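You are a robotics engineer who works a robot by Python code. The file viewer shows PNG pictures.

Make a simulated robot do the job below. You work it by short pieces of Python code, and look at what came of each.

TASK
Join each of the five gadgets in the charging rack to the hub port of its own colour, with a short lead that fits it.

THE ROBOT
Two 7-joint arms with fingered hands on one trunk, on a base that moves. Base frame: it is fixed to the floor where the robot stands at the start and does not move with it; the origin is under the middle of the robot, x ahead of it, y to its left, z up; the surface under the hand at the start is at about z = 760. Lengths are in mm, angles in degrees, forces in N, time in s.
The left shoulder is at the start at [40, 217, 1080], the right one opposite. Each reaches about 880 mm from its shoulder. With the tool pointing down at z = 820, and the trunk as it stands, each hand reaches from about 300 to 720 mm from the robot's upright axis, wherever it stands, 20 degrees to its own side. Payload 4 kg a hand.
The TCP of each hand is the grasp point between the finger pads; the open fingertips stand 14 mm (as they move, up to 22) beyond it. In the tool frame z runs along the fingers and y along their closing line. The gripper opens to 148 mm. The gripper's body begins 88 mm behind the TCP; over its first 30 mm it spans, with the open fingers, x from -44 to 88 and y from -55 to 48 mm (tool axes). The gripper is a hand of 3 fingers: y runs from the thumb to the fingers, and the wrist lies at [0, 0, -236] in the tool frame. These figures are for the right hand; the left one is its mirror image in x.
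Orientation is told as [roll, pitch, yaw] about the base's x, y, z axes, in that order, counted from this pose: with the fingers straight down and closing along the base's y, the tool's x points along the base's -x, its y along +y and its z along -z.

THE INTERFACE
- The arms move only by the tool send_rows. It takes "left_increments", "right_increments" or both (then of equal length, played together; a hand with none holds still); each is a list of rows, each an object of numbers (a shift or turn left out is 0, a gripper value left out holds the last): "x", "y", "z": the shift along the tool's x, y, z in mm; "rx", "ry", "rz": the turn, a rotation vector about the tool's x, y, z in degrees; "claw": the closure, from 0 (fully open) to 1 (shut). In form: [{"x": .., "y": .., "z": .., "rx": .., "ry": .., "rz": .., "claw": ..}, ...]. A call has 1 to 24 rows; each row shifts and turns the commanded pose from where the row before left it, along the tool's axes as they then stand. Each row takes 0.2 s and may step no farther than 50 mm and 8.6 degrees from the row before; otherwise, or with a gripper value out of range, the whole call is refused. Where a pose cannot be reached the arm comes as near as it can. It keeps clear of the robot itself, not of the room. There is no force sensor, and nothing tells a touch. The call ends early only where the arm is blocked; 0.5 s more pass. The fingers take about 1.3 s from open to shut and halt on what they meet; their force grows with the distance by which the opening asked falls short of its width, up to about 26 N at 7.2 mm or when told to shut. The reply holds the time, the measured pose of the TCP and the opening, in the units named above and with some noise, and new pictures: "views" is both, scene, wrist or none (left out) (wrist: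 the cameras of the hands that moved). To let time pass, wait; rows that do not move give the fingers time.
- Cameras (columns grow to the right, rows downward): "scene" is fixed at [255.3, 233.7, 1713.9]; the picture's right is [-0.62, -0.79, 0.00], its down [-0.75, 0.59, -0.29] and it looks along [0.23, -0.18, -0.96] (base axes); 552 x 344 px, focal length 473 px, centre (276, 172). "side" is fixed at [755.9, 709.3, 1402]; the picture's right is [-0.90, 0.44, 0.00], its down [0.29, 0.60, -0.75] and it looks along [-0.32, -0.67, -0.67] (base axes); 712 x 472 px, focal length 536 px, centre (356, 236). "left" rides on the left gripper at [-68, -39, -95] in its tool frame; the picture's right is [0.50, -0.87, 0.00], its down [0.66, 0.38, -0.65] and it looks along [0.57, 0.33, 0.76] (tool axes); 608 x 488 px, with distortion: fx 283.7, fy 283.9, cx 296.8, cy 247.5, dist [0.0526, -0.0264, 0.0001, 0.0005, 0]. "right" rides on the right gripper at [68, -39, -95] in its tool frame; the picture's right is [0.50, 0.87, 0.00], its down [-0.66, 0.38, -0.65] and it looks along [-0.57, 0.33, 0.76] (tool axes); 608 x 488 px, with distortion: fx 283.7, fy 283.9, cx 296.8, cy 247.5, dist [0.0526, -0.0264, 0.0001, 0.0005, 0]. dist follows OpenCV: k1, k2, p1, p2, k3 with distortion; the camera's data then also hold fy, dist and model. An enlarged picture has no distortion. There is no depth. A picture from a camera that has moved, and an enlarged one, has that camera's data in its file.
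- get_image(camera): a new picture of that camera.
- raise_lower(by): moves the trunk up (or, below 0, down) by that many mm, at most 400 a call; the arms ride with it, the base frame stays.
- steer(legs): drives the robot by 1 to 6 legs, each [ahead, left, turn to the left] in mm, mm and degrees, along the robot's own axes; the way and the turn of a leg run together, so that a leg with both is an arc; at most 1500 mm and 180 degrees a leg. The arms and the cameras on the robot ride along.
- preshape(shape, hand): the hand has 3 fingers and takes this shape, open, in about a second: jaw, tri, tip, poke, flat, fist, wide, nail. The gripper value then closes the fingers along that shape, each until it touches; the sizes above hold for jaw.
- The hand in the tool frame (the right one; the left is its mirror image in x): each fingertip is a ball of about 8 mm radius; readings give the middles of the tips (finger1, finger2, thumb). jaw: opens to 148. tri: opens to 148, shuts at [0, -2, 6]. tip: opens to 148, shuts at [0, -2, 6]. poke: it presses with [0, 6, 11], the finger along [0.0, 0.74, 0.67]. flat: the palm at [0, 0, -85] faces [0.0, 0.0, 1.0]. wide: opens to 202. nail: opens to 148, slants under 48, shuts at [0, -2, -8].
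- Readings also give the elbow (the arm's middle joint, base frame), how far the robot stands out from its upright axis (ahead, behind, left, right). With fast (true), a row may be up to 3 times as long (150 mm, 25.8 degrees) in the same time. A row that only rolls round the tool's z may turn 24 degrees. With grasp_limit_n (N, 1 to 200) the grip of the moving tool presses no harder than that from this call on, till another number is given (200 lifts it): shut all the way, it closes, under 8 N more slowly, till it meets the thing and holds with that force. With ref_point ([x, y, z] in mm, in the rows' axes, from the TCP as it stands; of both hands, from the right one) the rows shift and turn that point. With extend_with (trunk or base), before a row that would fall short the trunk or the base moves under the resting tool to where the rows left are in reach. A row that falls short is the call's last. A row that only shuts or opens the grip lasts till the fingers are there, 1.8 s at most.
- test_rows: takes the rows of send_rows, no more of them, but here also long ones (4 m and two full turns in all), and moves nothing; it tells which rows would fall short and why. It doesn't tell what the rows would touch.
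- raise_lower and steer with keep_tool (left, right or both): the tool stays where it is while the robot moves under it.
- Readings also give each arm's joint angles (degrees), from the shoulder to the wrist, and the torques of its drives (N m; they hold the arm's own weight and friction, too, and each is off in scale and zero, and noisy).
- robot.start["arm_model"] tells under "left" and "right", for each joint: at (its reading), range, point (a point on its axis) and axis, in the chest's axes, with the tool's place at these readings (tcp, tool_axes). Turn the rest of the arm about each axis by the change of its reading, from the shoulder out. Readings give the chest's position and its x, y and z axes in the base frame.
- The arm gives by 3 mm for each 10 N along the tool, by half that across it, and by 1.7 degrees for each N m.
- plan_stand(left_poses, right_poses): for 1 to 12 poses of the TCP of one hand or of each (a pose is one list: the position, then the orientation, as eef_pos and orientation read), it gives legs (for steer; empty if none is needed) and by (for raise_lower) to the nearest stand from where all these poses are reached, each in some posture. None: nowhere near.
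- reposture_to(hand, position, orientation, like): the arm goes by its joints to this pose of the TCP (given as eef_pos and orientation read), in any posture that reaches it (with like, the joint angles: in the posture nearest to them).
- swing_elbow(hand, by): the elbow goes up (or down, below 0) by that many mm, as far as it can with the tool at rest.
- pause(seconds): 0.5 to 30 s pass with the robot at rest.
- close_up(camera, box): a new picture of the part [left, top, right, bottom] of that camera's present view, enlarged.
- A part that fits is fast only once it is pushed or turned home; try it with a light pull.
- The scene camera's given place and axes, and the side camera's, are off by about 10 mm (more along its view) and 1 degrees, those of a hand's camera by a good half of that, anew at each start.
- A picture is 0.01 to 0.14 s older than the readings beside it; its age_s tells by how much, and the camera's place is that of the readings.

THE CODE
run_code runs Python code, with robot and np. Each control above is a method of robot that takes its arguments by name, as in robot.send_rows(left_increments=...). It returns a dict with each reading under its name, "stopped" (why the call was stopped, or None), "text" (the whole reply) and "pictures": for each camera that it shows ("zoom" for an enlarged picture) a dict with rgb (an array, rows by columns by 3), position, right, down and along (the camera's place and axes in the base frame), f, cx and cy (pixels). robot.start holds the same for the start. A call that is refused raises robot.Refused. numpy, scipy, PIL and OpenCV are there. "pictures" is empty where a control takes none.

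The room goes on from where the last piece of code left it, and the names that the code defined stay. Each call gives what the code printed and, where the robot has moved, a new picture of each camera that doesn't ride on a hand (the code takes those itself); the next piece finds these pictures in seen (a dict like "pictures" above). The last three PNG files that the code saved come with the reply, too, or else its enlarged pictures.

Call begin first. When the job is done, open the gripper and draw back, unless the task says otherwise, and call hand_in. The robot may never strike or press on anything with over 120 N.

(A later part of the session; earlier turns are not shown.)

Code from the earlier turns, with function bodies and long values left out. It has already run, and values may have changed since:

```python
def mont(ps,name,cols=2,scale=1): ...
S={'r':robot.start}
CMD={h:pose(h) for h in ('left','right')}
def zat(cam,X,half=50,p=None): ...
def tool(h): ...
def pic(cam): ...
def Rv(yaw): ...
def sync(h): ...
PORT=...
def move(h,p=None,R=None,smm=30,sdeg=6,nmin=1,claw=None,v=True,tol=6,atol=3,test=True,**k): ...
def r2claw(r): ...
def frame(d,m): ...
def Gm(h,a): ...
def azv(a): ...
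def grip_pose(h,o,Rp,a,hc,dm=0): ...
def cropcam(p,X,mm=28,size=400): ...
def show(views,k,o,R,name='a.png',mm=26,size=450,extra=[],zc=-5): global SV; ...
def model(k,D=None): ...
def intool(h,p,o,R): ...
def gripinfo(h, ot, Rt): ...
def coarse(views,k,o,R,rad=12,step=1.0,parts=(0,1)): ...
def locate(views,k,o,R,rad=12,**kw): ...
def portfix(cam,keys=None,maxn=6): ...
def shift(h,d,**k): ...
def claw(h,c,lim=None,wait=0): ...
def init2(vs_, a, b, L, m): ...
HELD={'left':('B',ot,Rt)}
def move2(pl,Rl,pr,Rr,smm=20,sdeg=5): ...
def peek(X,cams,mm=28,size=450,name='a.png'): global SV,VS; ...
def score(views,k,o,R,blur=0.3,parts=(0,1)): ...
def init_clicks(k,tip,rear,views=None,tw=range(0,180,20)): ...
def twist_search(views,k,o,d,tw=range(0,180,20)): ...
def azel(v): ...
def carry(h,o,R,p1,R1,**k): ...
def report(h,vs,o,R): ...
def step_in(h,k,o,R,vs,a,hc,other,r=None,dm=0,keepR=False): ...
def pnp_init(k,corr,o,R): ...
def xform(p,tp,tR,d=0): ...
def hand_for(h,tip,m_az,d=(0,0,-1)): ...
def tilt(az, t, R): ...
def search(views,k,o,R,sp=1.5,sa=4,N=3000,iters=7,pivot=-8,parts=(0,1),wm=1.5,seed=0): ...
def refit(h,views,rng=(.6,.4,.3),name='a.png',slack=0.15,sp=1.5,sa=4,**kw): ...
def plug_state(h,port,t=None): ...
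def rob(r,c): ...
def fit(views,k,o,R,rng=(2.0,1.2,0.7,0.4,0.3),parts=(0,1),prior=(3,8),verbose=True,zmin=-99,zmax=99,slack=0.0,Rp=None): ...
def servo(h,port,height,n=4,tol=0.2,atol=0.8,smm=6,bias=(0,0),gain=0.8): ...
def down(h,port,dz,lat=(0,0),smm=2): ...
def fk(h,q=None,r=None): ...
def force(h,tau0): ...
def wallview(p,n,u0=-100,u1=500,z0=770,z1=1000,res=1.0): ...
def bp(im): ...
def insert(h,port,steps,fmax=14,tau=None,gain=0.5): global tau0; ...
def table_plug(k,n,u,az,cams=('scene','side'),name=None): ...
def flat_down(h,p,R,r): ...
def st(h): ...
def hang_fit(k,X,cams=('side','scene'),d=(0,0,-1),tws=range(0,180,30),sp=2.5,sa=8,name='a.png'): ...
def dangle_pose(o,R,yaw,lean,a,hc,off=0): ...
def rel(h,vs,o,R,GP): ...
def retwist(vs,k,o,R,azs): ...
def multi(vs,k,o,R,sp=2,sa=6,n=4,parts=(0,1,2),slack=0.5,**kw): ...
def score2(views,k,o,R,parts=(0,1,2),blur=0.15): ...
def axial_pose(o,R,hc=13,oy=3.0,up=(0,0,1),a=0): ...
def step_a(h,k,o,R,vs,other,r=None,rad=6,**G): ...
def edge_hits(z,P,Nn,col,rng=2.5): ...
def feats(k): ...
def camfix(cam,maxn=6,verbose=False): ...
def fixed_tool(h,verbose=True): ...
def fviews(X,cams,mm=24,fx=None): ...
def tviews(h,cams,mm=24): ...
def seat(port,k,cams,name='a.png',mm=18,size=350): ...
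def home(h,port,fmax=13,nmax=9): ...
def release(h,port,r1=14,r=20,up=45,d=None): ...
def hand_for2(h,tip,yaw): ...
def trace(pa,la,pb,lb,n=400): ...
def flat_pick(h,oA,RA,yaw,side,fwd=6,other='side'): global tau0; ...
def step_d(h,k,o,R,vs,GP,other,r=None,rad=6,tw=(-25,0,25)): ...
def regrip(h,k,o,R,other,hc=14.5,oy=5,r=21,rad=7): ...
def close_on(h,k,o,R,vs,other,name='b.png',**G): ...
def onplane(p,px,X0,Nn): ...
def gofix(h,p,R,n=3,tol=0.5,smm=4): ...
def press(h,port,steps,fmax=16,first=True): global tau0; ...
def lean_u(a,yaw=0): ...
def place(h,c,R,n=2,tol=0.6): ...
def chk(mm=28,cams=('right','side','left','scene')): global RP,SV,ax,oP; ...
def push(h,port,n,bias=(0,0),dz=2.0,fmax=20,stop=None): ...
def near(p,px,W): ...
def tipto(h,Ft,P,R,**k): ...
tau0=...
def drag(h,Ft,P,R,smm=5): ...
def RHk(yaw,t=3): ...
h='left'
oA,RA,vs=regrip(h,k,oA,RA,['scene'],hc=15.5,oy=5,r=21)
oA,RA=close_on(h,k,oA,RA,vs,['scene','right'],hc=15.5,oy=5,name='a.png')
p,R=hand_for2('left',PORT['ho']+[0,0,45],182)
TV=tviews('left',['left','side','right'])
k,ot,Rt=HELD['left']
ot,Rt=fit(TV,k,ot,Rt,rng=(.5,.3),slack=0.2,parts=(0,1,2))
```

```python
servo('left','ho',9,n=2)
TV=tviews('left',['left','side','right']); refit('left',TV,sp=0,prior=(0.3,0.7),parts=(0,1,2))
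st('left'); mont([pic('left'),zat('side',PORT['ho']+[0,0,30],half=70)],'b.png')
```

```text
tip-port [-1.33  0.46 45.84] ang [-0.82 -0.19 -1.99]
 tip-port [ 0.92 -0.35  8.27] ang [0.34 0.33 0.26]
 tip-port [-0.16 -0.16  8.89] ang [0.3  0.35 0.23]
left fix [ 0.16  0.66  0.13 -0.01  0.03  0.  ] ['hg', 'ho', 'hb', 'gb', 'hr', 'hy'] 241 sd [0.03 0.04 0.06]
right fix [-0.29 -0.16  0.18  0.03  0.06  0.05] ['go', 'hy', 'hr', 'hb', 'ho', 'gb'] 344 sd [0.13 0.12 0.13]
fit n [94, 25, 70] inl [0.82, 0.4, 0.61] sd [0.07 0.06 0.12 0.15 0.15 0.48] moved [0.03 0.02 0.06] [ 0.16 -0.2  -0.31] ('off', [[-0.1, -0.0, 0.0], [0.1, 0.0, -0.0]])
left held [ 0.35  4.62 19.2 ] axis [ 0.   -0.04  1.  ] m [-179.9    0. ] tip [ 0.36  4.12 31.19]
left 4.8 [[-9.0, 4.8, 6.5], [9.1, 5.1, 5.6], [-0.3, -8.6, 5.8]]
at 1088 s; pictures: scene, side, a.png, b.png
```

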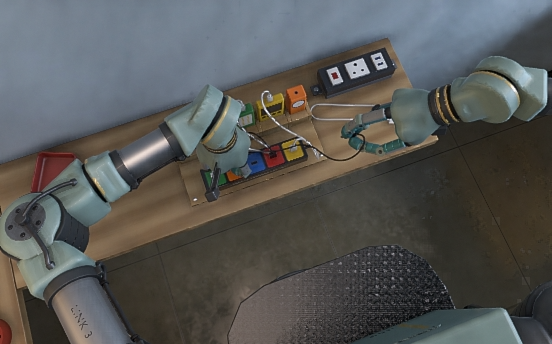

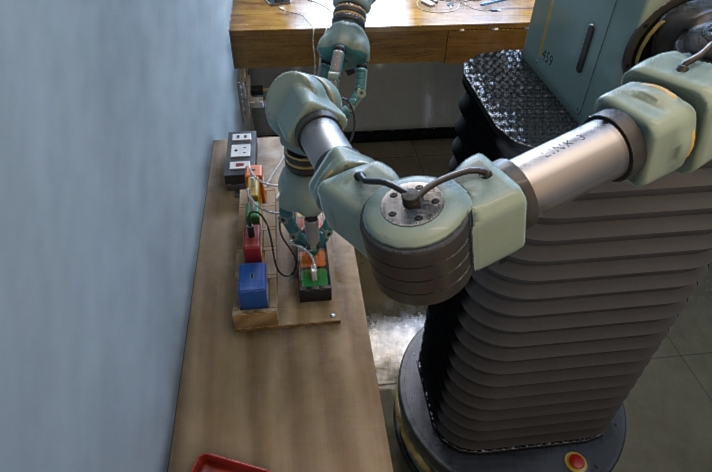

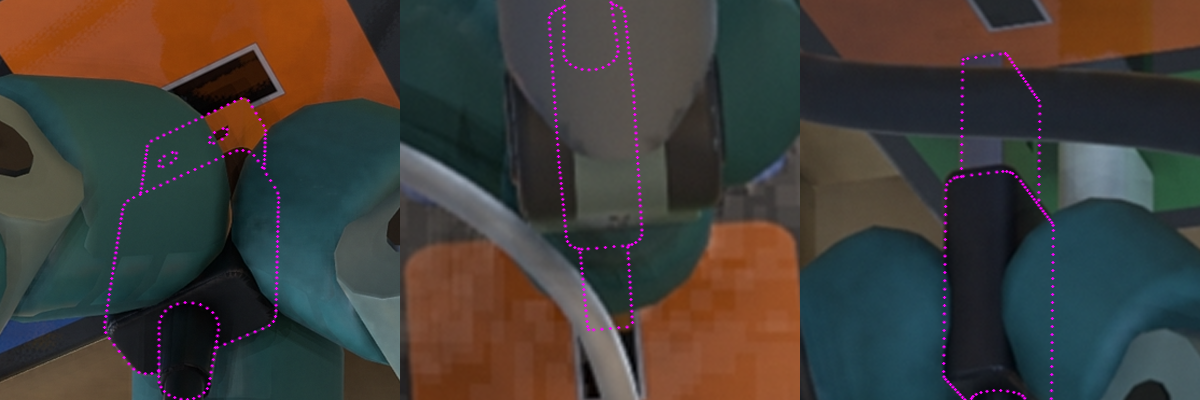

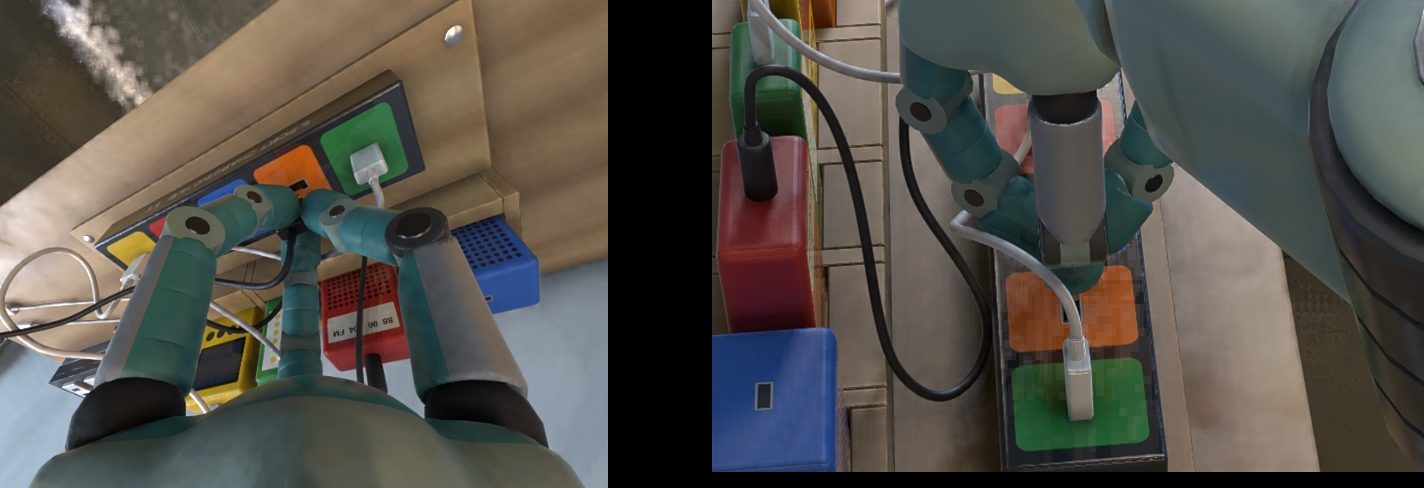

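```python
servo('left','ho',2.2,n=5,tol=0.3)
e=insert('left','ho',[2,2,2,2,2,2],fmax=8)
seat('ho','A',['left','right','side'])
```

```text
tip-port [-0.18 -0.15  8.84] ang [0.46 0.57 0.53]
 tip-port [-0.61  1.04  2.88] ang [ 0.31  0.01 -0.01]
 tip-port [0.36 0.39 2.34] ang [0.34 0.11 0.06]
 tip-port [0.26 0.28 2.21] ang [0.33 0.08 0.04]
 tip-port [-0.52 -0.06  2.06] ang [0.33 0.1  0.01]
 tip-port [-0.5   0.19  2.4 ] ang [0.34 0.1  0.01]
down 2 tip-port [0.12 0.22 0.31] ang [0.35 0.14 0.04] 5.1
   F [-0. -0. -0.]
down 2 tip-port [ 0.06 -0.4  -0.75] ang [0.33 0.11 0.02] 5.1
   F [-0.4  -0.09  0.16]
down 2 tip-port [ 0.   -0.74 -1.52] ang [0.35 0.16 0.03] 5.1
   F [-0.42  0.03  1.66]
down 2 tip-port [ 0.45 -0.28 -3.59] ang [ 0.24  0.04 -0.  ] 5.2
   F [-0.68 -0.55  4.22]
down 2 tip-port [ 0.01  0.24 -5.14] ang [ 0.24  0.07 -0.02] 5.4
   F [-0.16 -1.17  3.09]
down 2 tip-port [ 0.28 -0.09 -6.13] ang [0.25 0.05 0.02] 5.5
   F [-0.58 -0.32  7.22]
left fix [ 0.16  1.01 -0.8  -0.04  0.08 -0.06] ['hg', 'ho', 'hb', 'gb', 'hr', 'hy'] 198 sd [0.03 0.03 0.06]
right fix [-0.31 -0.08  0.2   0.02  0.06  0.04] ['go', 'hy', 'hr', 'hb', 'ho', 'gb'] 299 sd [0.13 0.12 0.12]
at 1095 s; pictures: scene, side, a.png
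```

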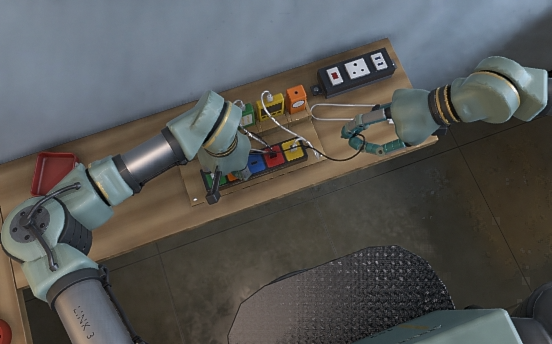

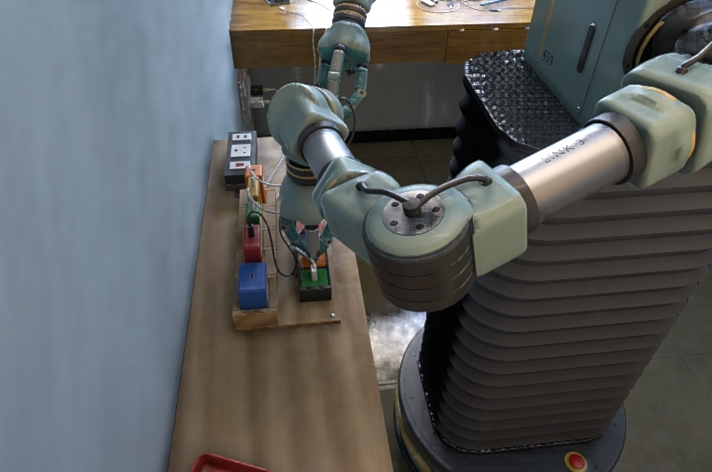

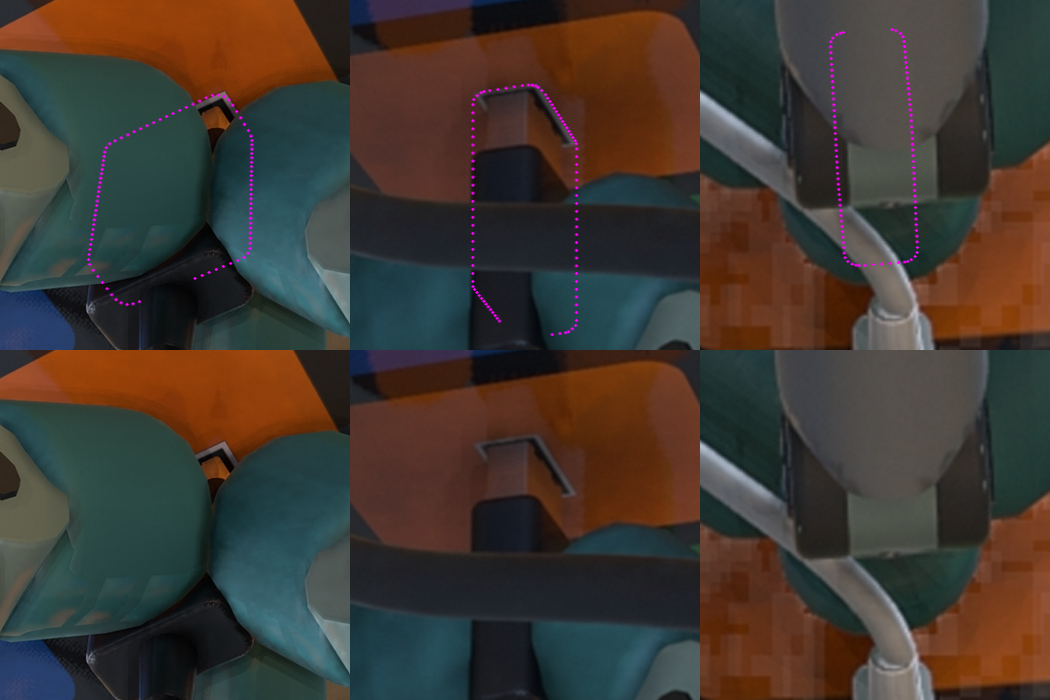

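```python
h='left'
claw(h,1,25,wait=2)
e=push(h,'ho',4,fmax=11.5,stop=-11)
seat('ho','A',['left','right','side'])
```

```text
left width 6.1 [[-7.9, 2.4, 4.7], [8.8, 3.8, 5.1], [-0.5, -7.7, 3.7]]
down 2.0 tip-port [ 0.11  0.08 -6.92] ang [ 0.33 -0.21  0.09] 6.1
   F [0.07 0.4  8.65] [[-7.9, 2.4, 4.7], [8.9, 3.6, 5.4], [-0.5, -7.7, 3.7]]
down 2.0 tip-port [ 0.14  0.15 -7.43] ang [ 0.33 -0.24  0.1 ] 6.2
   F [0.03 1.06 9.99] [[-9.1, 3.1, 4.7], [8.4, 3.2, 5.0], [0.6, -6.4, 2.6]]
down 2.0 tip-port [ 0.26  0.31 -8.74] ang [ 0.18 -0.15  0.03] 6.5
   F [-0.35  0.41 11.83] [[-9.1, 2.7, 5.2], [8.4, 3.2, 5.0], [-0.1, -5.1, 3.1]]
left fix [ 1.32  0.84  0.5  -0.1   0.08 -0.07] ['hg', 'ho', 'hb', 'gb', 'hr', 'hy'] 199 sd [0.03 0.03 0.06]
right fix [-0.34 -0.17  0.21  0.03  0.05  0.04] ['go', 'hy', 'hr', 'hb', 'ho', 'gb'] 281 sd [0.14 0.13 0.13]
at 1098 s; pictures: scene, side, a.png
```

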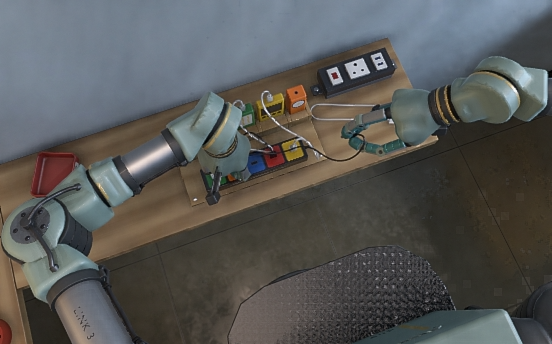

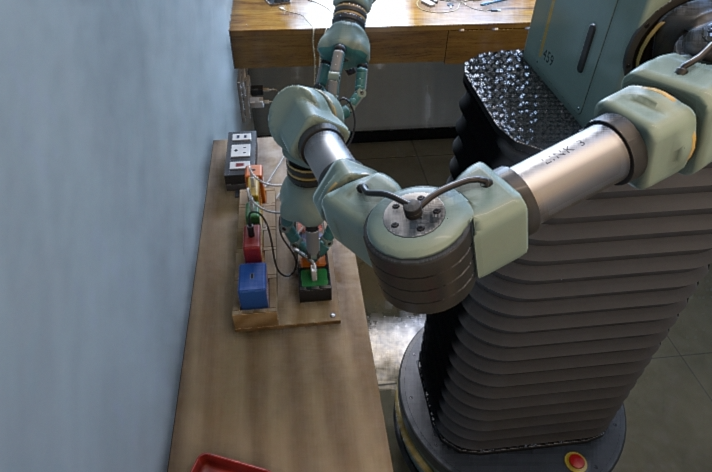

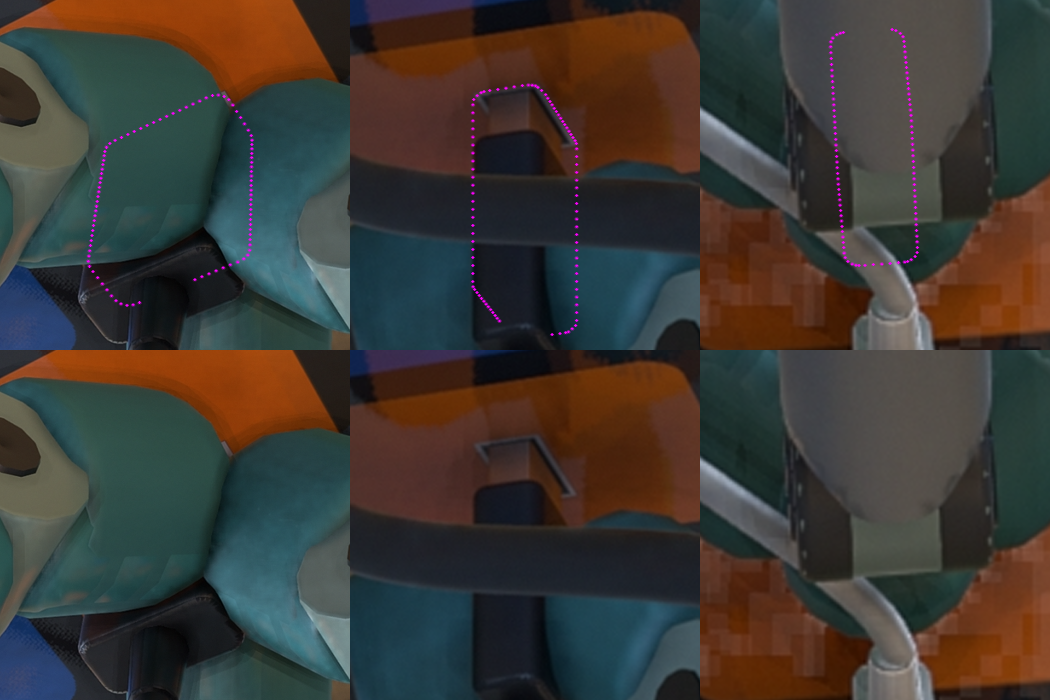

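```python
def top_press(h,port,yaw,zt,fmax=19,n=9):
    CMD[h]=tool(h); move(h,CMD[h][0]+[0,0,5.5],smm=2,v=False,test=False,tol=15); print('unloaded',force(h,tau0))
    claw(h,r2claw(15),10); sync(h); move(h,CMD[h][0]+[0,0,12],smm=3,v=False,test=False,tol=15)
    gofix(h,PORT[port]+[0,0,zt],Rv(yaw))
    claw(h,1,6); claw(h,1,16,wait=2)
top_press(h,'ho',180,37.3)
seat('ho','A',['left','right','side'],mm=26)
```

```text
unloaded [-0.16  0.6   3.44]
left width 15.3 [[-11.2, 5.5, 3.8], [10.0, 4.5, 4.0], [0.0, -11.7, 3.9]]
left fixed at [467.49 285.36 834.54] [ 0.14 -0.05 -0.26]
left width 0.0 [[-7.6, 3.1, 7.2], [8.2, 5.0, 7.3], [0.0, -8.8, 6.4]]
left width 0.0 [[-7.6, 3.1, 7.2], [7.3, 1.6, 5.8], [-0.2, -5.7, 5.6]]
left fix [-0.77  0.44  0.71 -0.12  0.08  0.06] ['hg', 'ho', 'hb', 'gb', 'hr', 'hy'] 274 sd [0.03 0.04 0.06]
right fix [-0.4  -0.24  0.07  0.05  0.03  0.02] ['go', 'hy', 'hr', 'hb', 'ho', 'hg'] 306 sd [0.13 0.12 0.13]
at 1105 s; pictures: scene, side, a.png
```

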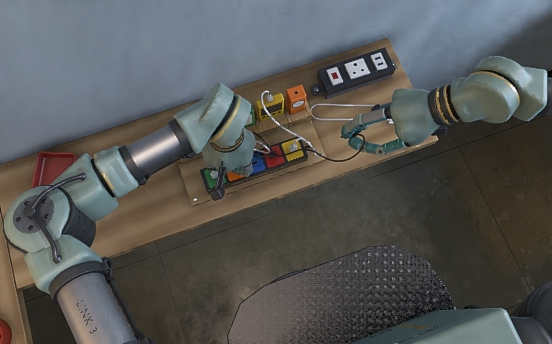

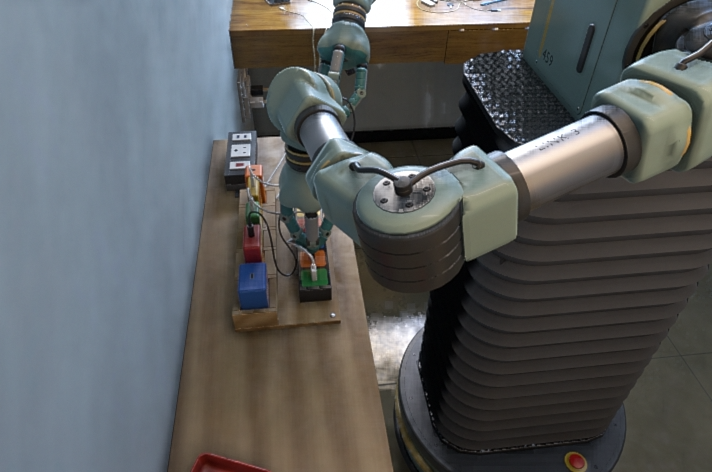

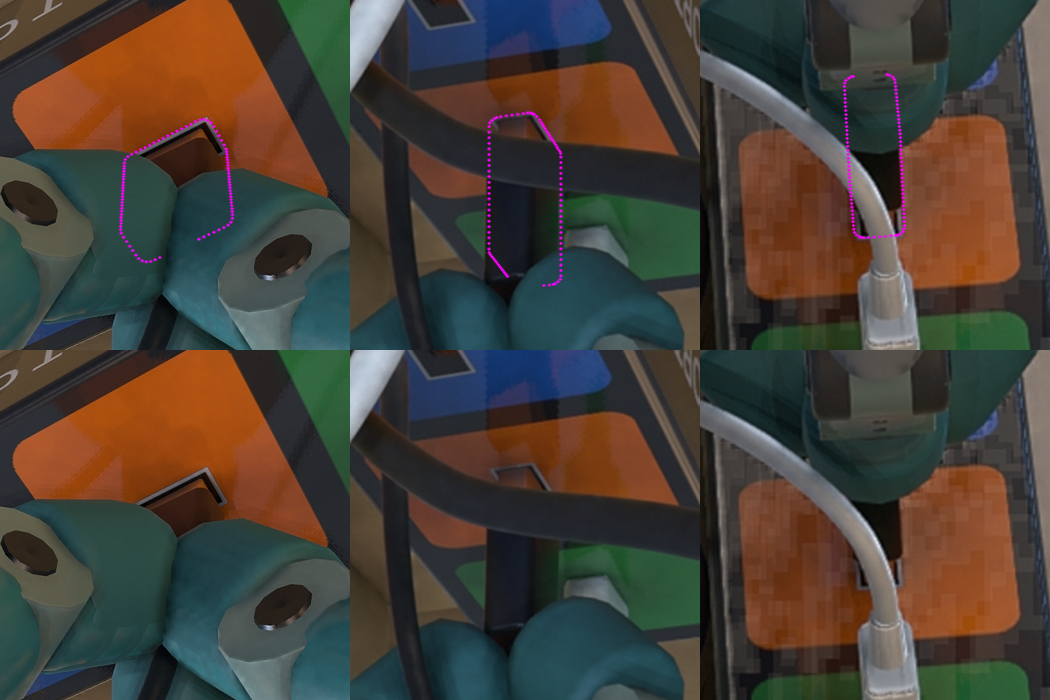

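```python
def press(h,port,steps,fmax=16,first=True,stop=None):
    global tau0
    for i,dz in enumerate(steps):
        tp=fixed_tool(h,verbose=False)[0]; lat=np.clip((PORT[port]-tp)[:2]*0.4,-0.5,0.5)
        CMD[h]=tool(h); move(h,CMD[h][0]+[lat[0],lat[1],-dz],smm=2,v=False,test=False,tol=15,atol=6)
        if i==0 and first: tau0=np.array(S['r'][h+'_joint torques'])
        tp=fixed_tool(h,verbose=False)[0]; F=force(h,tau0); print(tp-PORT[port],'F',F,S['r'][h+'_gripper_width'])
        if F[2]>fmax or (stop is not None and (tp-PORT[port])[2]<stop): break
press(h,'ho',[0.8]+[2]*8,fmax=19,stop=32.5)
seat('ho','A',['left','right','side'],mm=22)
```

```text
[-0.27 -0.49 37.89] F [-0. -0. -0.] 0.0
[ 0.03 -0.51 37.74] F [-0.4  -0.14  4.13] 0.0
[ 0.2  -0.19 37.44] F [-0.62  0.98  6.84] 0.0
[ 0.07 -0.03 37.26] F [-1.07  0.99  9.63] 0.0
[ 0.49  1.74 35.89] F [-0.14  4.5  11.8 ] 0.0
[ 0.45  1.74 35.79] F [-0.45  5.83 17.17] 0.0
[ 0.42  1.67 35.69] F [-0.56  8.22 20.96] 0.0
left fix [-0.78  1.33 -0.09 -0.11  0.12 -0.09] ['hg', 'ho', 'hb', 'gb', 'hr', 'hy'] 268 sd [0.03 0.03 0.06]
right fix [-0.66  0.49 -0.73  0.08  0.09  0.02] ['go', 'hy', 'hr', 'hb', 'ho', 'hg'] 307 sd [0.13 0.12 0.14]
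at 1109 s; pictures: scene, side, a.png
```

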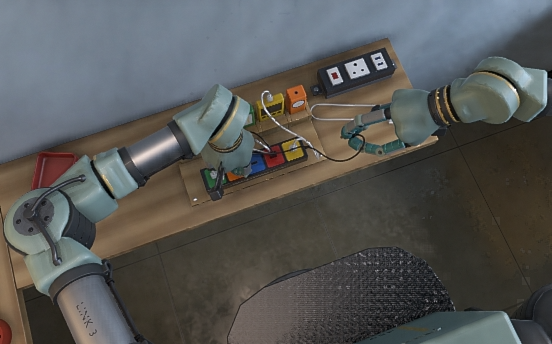

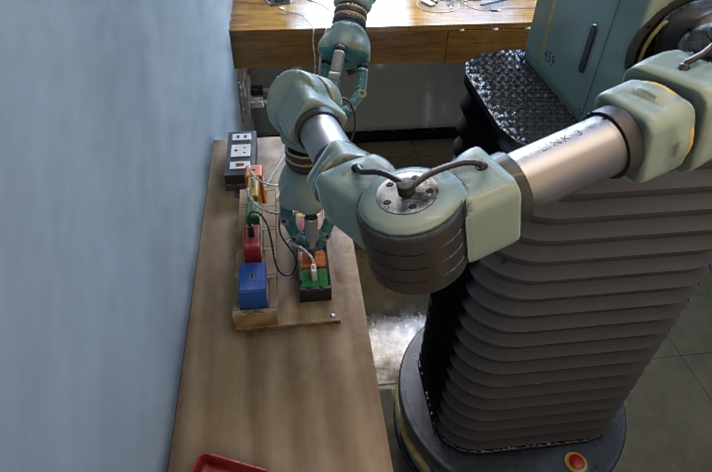

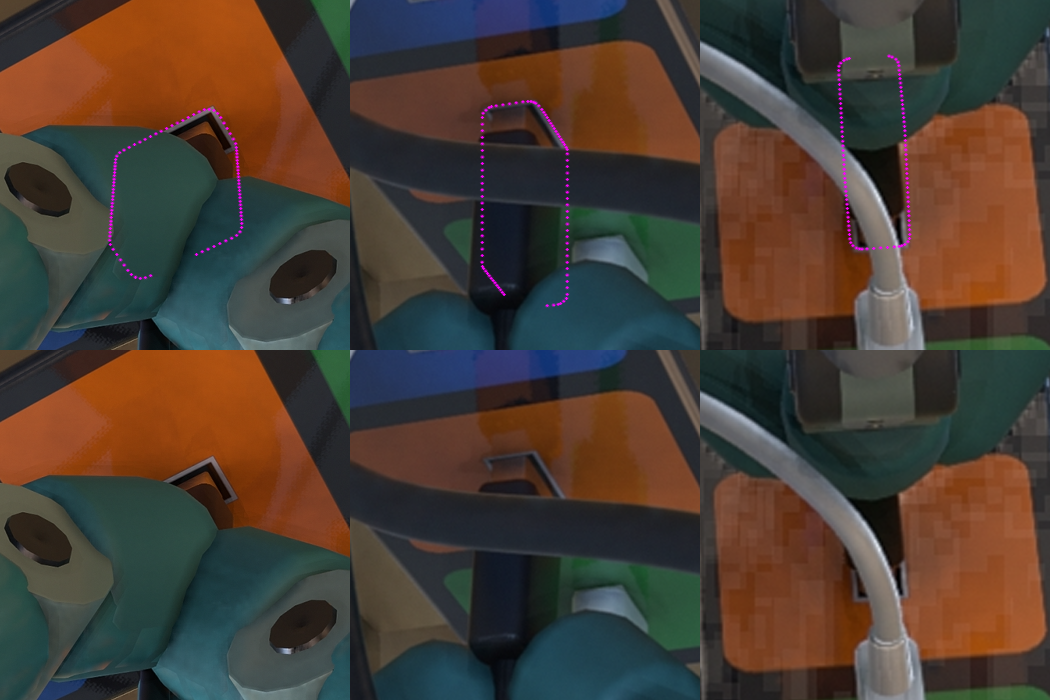

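```python
X=PORT['ho']; vs=fviews(X+[0,0,12],['left','right','side','scene'],22)
o,R=X+[0,-1,4.3],frame((0,0.08,-1),azv(180))
o,R=multi(vs[:2],'A',o,R,sp=1.0,sa=4,n=2,slack=0.15,parts=(0,1))
print(o-X,R[:,2],azel(R[:,1])); st(h)
show(vs,'A',o,R,mm=20,size=450,zc=-8)
CMD[h]=tool(h); move(h,CMD[h][0]+[0,2,6],smm=2,v=False,test=False,tol=15); print('unloaded',force(h,tau0),fixed_tool(h,verbose=False)[0]-X)
```

```text
left fix [-0.78  1.33 -0.09 -0.11  0.12 -0.09] ['hg', 'ho', 'hb', 'gb', 'hr', 'hy'] 269 sd [0.03 0.03 0.06]
right fix [-0.68  0.49 -0.75  0.09  0.09  0.02] ['go', 'hy', 'hr', 'hb', 'ho', 'hg'] 310 sd [0.13 0.12 0.14]
[1.57, 1.51]
[ 1.38 -1.24  6.38] [ 0.06  0.13 -0.99] [-178.9   -3.8]
left 0.0 [[-7.7, 1.1, 6.1], [7.9, -0.6, 5.2], [-0.3, -2.8, 4.3]]
unloaded [0.46 4.16 9.49] [ 0.53  1.89 35.82]
at 1110 s; pictures: scene, side, a.png
```

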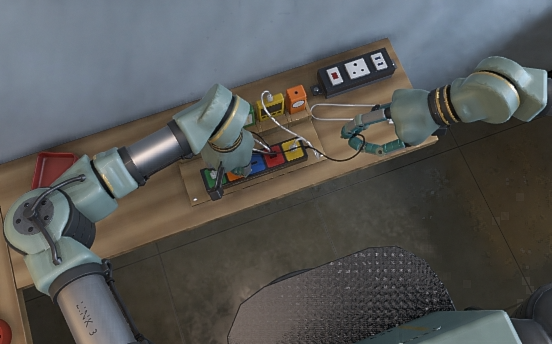

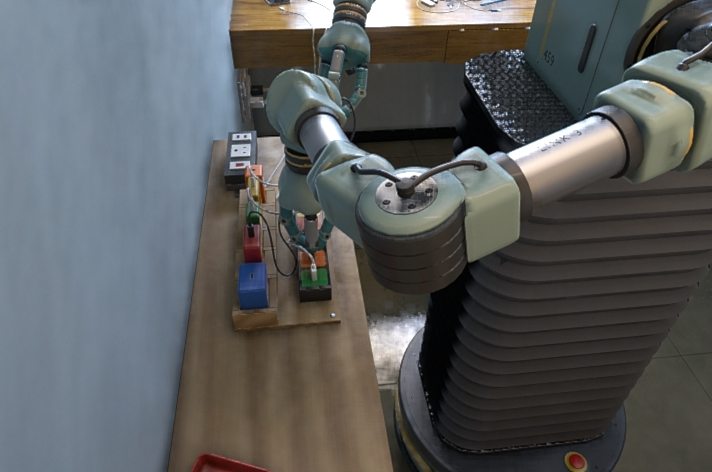

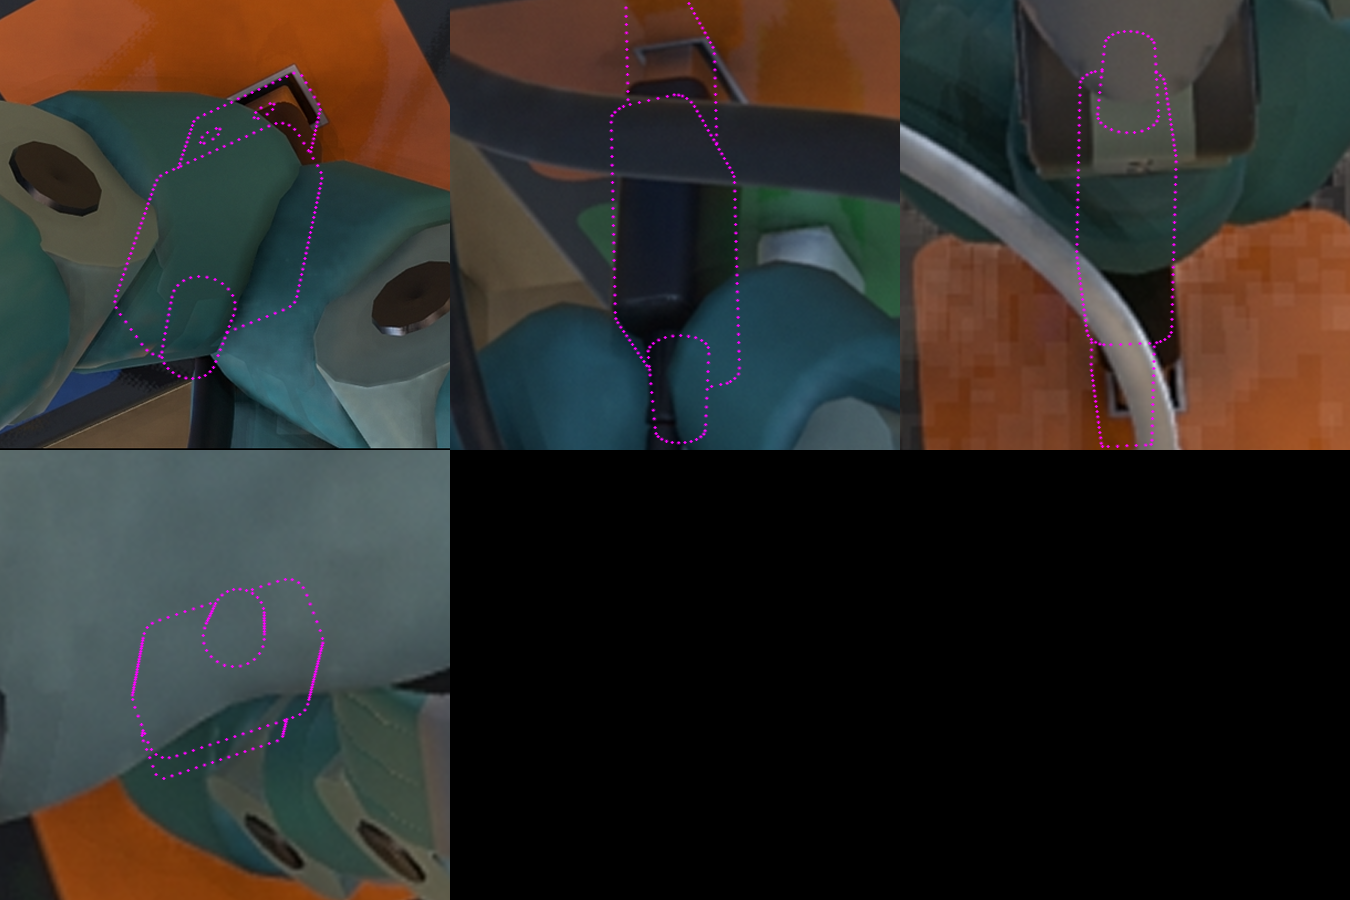

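```python
CMD[h]=tool(h); move(h,CMD[h][0]+[0,0.5,4],smm=2,v=False,test=False,tol=15); print('unloaded',force(h,tau0),fixed_tool(h,verbose=False)[0]-X)
claw(h,r2claw(16),20)
gofix(h,X+[0,1.0,39.5],Rv(180),tol=0.6)
claw(h,r2claw(11.7),20,wait=2)
seat('ho','A',['left','right','side'],mm=22)
```

```text
unloaded [1.75 0.22 1.17] [ 0.27  2.14 35.97]
left width 16.2 [[-14.2, 8.7, 5.4], [15.4, 8.0, 6.5], [-0.4, -16.2, 6.8]]
left fixed at [467.65 286.33 835.85] [-0.12 -0.3   0.02]
left width 7.7 [[-9.9, 5.5, 6.4], [9.6, 4.5, 5.9], [-0.2, -10.7, 5.0]]
left fix [-0.03  0.31  0.36 -0.12  0.04  0.07] ['hg', 'ho', 'hb', 'gb', 'hr', 'hy'] 239 sd [0.03 0.04 0.06]
right fix [-1.3   0.87 -0.9   0.06  0.06  0.  ] ['go', 'hy', 'hr', 'hb', 'ho', 'hg'] 299 sd [0.13 0.12 0.14]
at 1115 s; pictures: scene, side, a.png
```

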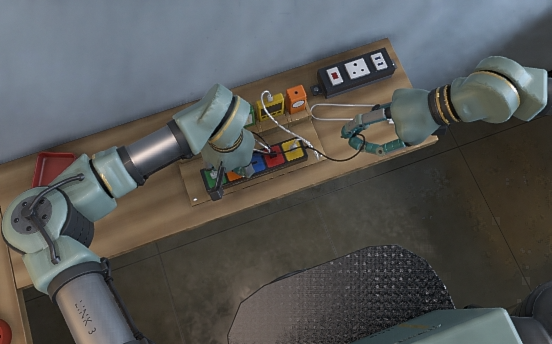

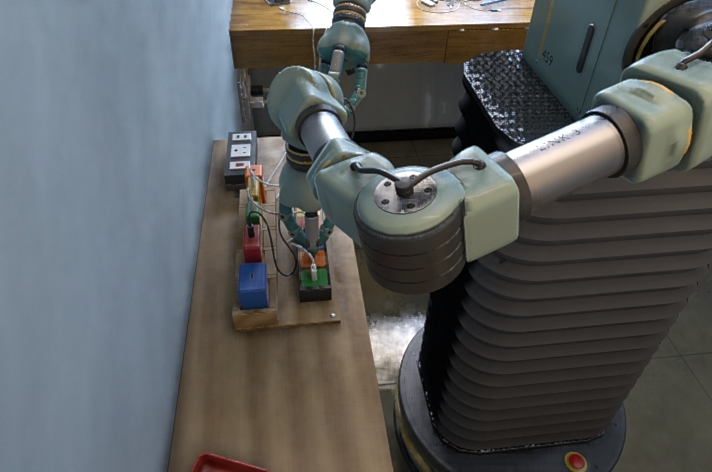

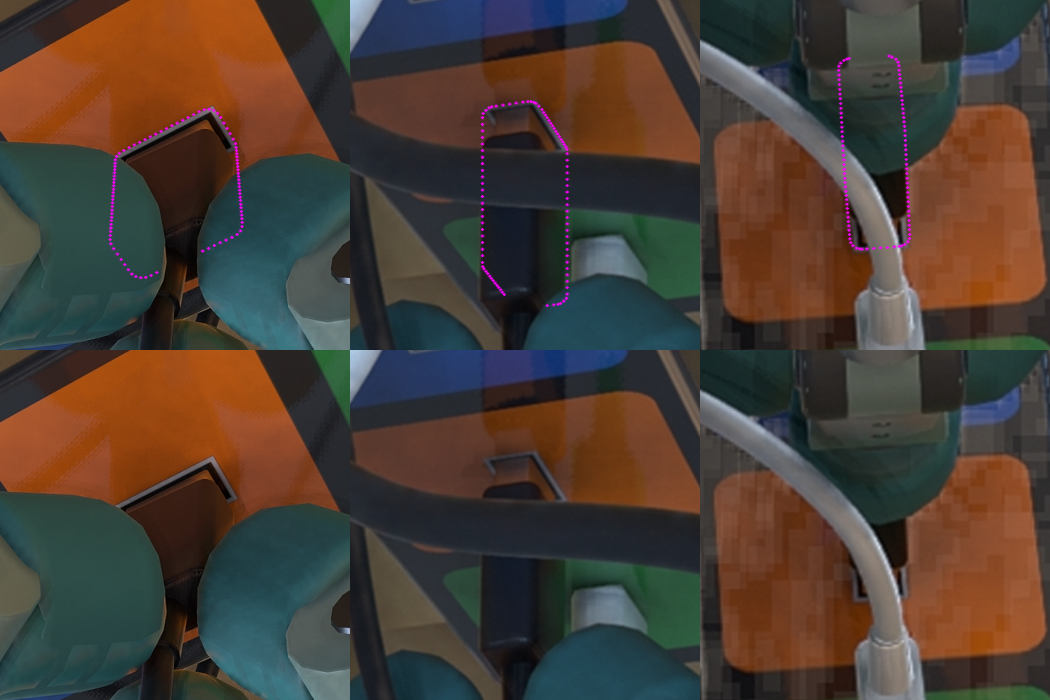

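```python
def press(h,port,steps,fmax=16,first=True,stop=None,bias=(0,0)):
    global tau0
    for i,dz in enumerate(steps):
        tp=fixed_tool(h,verbose=False)[0]; lat=np.clip(((PORT[port]-tp)[:2]+bias)*0.4,-0.5,0.5)
        CMD[h]=tool(h); move(h,CMD[h][0]+[lat[0],lat[1],-dz],smm=2,v=False,test=False,tol=15,atol=6)
        if i==0 and first: tau0=np.array(S['r'][h+'_joint torques'])
        tp=fixed_tool(h,verbose=False)[0]; F=force(h,tau0); print(tp-PORT[port],'F',F,S['r'][h+'_fingertips'])
        if F[2]>fmax or (stop is not None and (tp-PORT[port])[2]<stop): break
press(h,'ho',[1.2]+[2]*9,fmax=17,stop=31.5,bias=np.array([0,0.7]))
seat('ho','A',['left','right','side'],mm=22)
```

```text
[-0.18  0.23 38.72] F [-0. -0. -0.] [[-10.6, 6.3, 5.9], [10.4, 5.9, 5.7], [0.0, -11.1, 5.9]]
[ 0.3   0.44 36.52] F [-0.32 -0.67 -0.63] [[-10.6, 6.3, 5.9], [10.4, 5.9, 5.7], [0.0, -11.1, 5.9]]
[ 0.07  1.36 34.63] F [-0.09 -0.62  0.47] [[-10.6, 6.3, 5.9], [10.4, 5.9, 5.7], [0.0, -11.1, 5.9]]
[ 0.07  1.56 33.33] F [-0.49  0.13  1.46] [[-10.6, 6.3, 5.9], [10.7, 6.4, 5.4], [-0.2, -12.4, 5.9]]
[ 0.12  0.93 30.78] F [-0.24  0.61  0.95] [[-10.8, 5.2, 5.9], [10.7, 6.4, 5.4], [0.3, -11.8, 7.1]]
left fix [-0.09  2.14 -0.6  -0.11  0.08 -0.03] ['hg', 'ho', 'hb', 'gb', 'hr', 'hy'] 209 sd [0.03 0.03 0.06]
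right fix [-1.17  0.78 -0.88  0.06  0.07  0.02] ['go', 'hy', 'hr', 'hb', 'ho', 'hg'] 280 sd [0.13 0.13 0.14]
at 1119 s; pictures: scene, side, a.png
```

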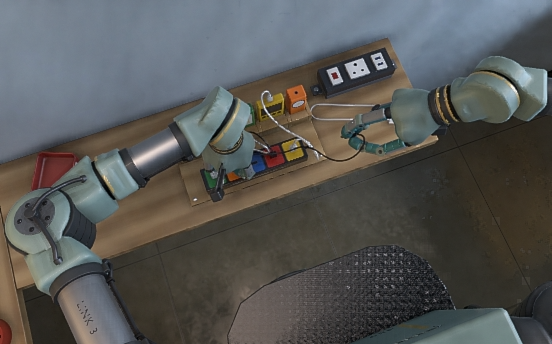

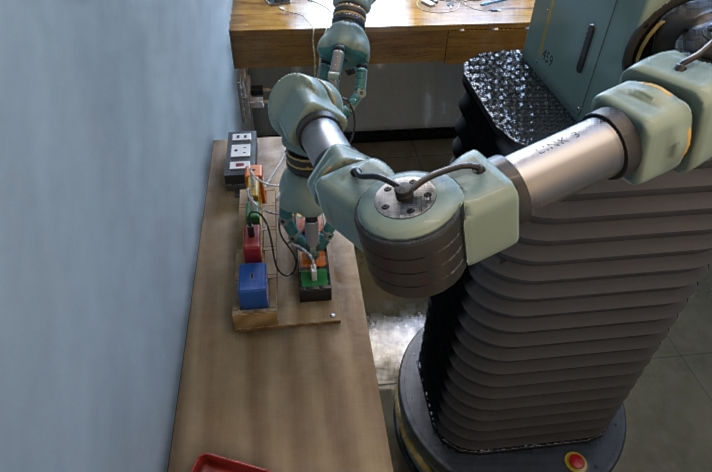

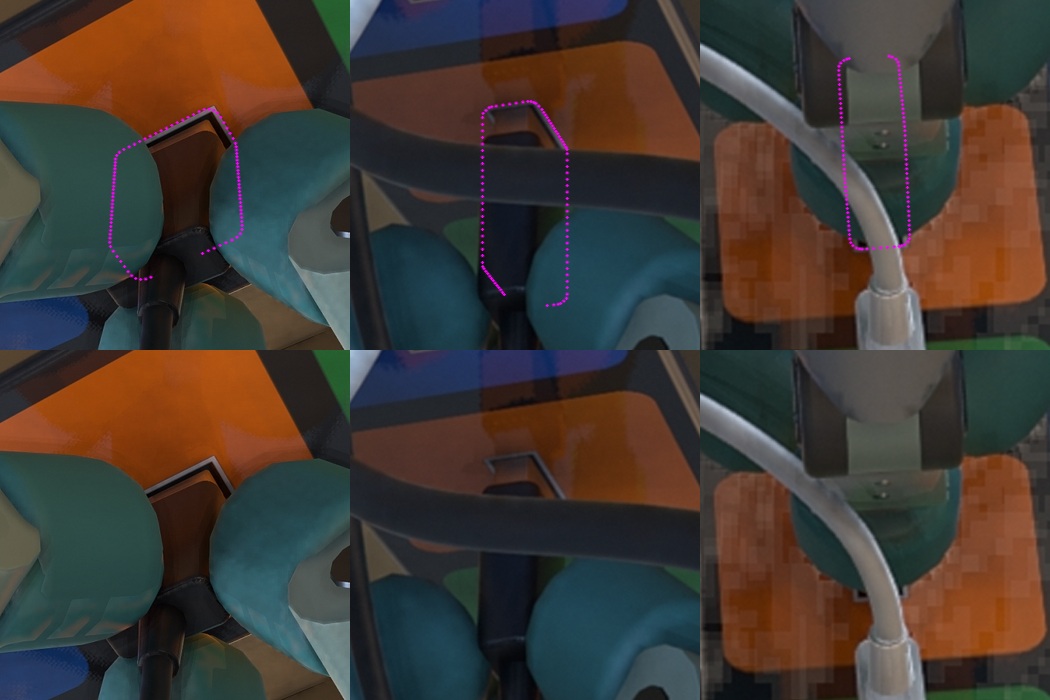

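```python
claw(h,r2claw(16),20)
gofix(h,X+[0,3.5,32.8],Rv(180),tol=0.6)
claw(h,1,6,wait=1); tau0=np.array(S['r'][h+'_joint torques']); claw(h,1,18,wait=2); print(force(h,tau0),fixed_tool(h,verbose=False)[0]-X)
seat('ho','A',['left','right','side'],mm=22)
```

```text
left width 17.7 [[-14.3, 8.1, 5.6], [14.1, 8.6, 5.7], [0.2, -16.7, 6.7]]
left fixed at [467.67 288.85 829.6 ] [ 0.06 -0.45  0.09]
left width 4.3 [[-10.1, 5.5, 5.6], [9.4, 3.9, 6.2], [0.1, -8.6, 5.2]]
left width 3.5 [[-8.6, 1.5, 5.1], [7.8, 0.9, 5.2], [0.1, -3.2, 1.4]]
[-0.67  0.97  3.15] [-0.81  3.7  34.45]
left fix [-0.17  0.64  0.7  -0.01  0.05 -0.03] ['hg', 'ho', 'hb', 'gb', 'hr', 'hy'] 241 sd [0.03 0.03 0.06]
right fix [-1.22  0.84 -0.95  0.07  0.06  0.01] ['go', 'hy', 'hr', 'hb', 'ho', 'hg'] 298 sd [0.13 0.12 0.13]
at 1123 s; pictures: scene, side, a.png
```

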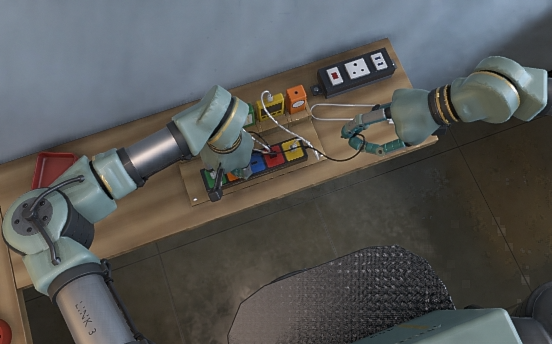

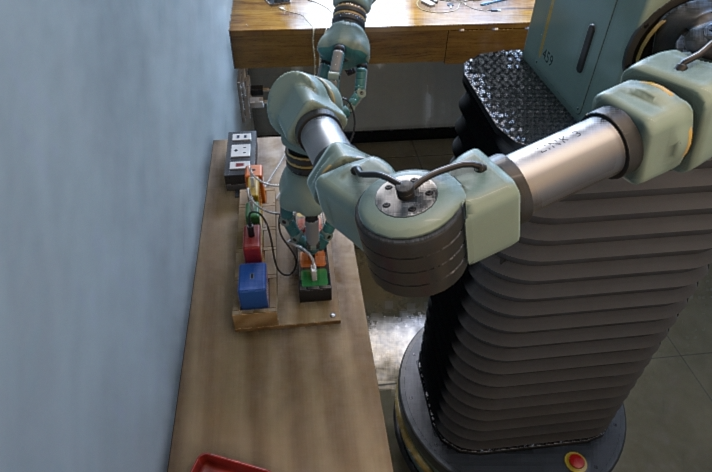

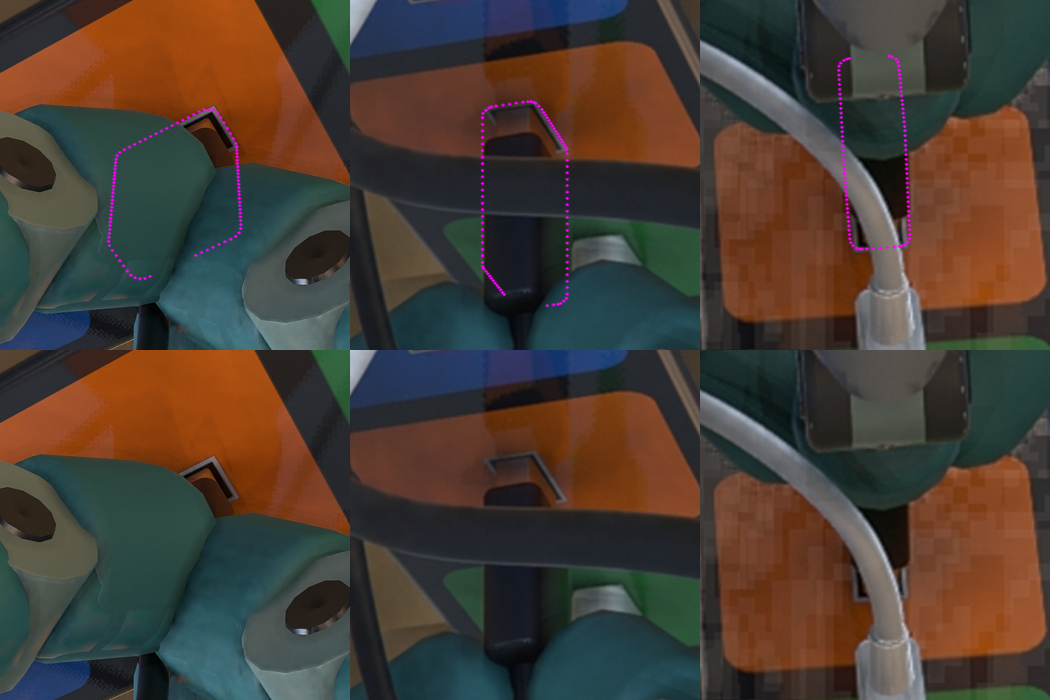

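```python
press(h,'ho',[2]*8,fmax=19,stop=30.5,first=False,bias=np.array([0,3.5]))
seat('ho','A',['left','right','side'],mm=22)
```

```text
[-0.2   4.06 34.48] F [-1.53  1.34  6.36] [[-8.6, 1.5, 5.1], [7.8, 0.9, 5.2], [-0.4, -1.9, 1.4]]
[ 0.03  3.76 34.44] F [-2.    2.42 12.05] [[-8.6, 1.5, 5.1], [7.8, 0.9, 5.2], [-0.4, -1.9, 1.4]]
[ 0.49  3.79 30.86] F [-2.36  2.84 10.22] [[-8.1, 0.7, 5.3], [7.8, 0.9, 5.2], [-0.4, -1.9, 1.4]]
[ 0.4   3.8  30.59] F [-2.55  3.57 10.84] [[-8.1, 0.7, 5.3], [7.8, 0.9, 5.2], [-0.4, -1.9, 1.4]]
[ 0.42  3.9  30.41] F [-2.65  4.48 13.66] [[-8.1, 0.7, 5.3], [7.8, 0.9, 5.2], [-0.4, -1.9, 1.4]]
left fix [ 0.38 -0.04  0.58 -0.11  0.07 -0.05] ['hg', 'ho', 'hb', 'gb', 'hr', 'hy'] 245 sd [0.03 0.03 0.06]
right fix [-1.15  0.69 -0.84  0.06  0.09  0.03] ['go', 'hy', 'hr', 'hb', 'ho', 'gb'] 299 sd [0.14 0.12 0.12]
at 1127 s; pictures: scene, side, a.png
```

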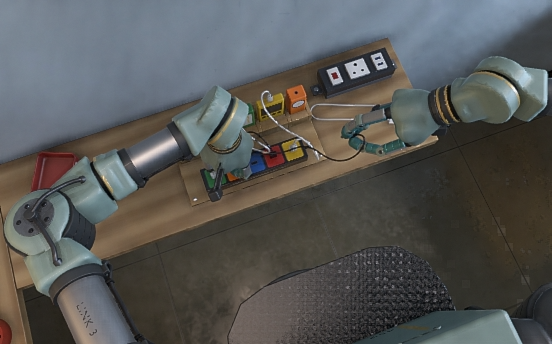

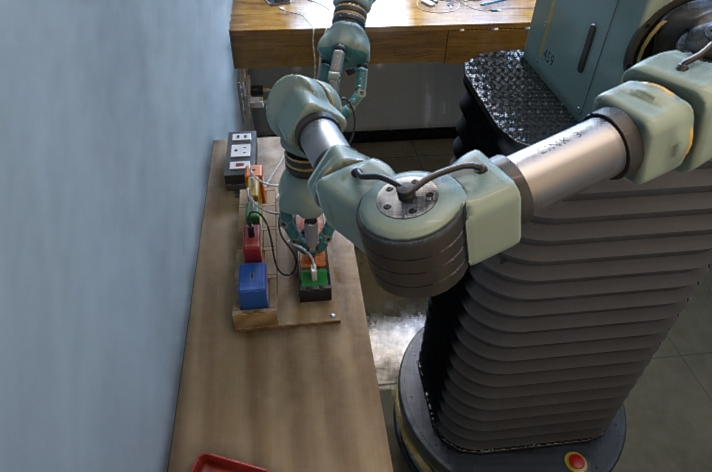

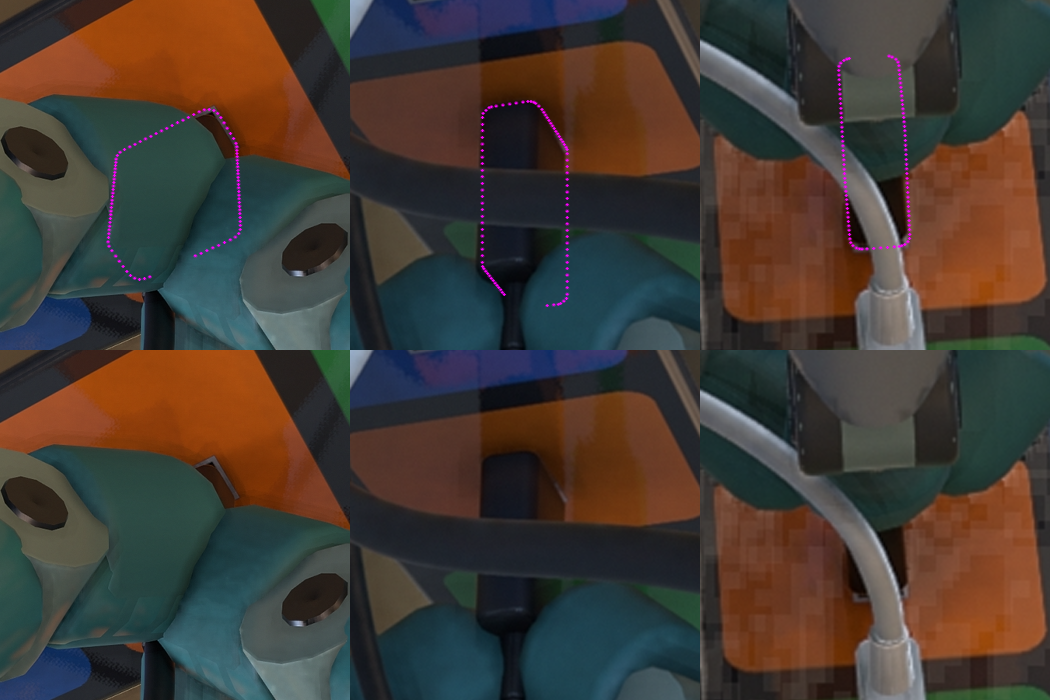

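```python
release('left','ho',r1=16,r=22,up=50,d=(0,15,0))
seat('ho','A',['left','right','side'],mm=20)
mont([pic('left'),pic('right')],'b.png')
```

```text
[-0.88  3.55  4.94]
left width 15.7 [[-13.3, 7.9, 6.0], [14.1, 7.7, 6.2], [0.0, -17.8, 6.9]]
left width 27.4 [[-18.9, 11.1, 5.8], [18.5, 11.0, 6.9], [-0.5, -22.6, 6.0]]
left fix [-0.12  0.25  0.4   0.   -0.04  0.06] ['hg', 'ho', 'gb', 'hb'] 161 sd [0.11 0.1  0.17]
right fix [-1.33  0.8  -0.98  0.08  0.05  0.  ] ['go', 'hy', 'hr', 'hb', 'ho', 'hg'] 297 sd [0.14 0.11 0.13]
at 1133 s; pictures: scene, side, a.png, b.png
```

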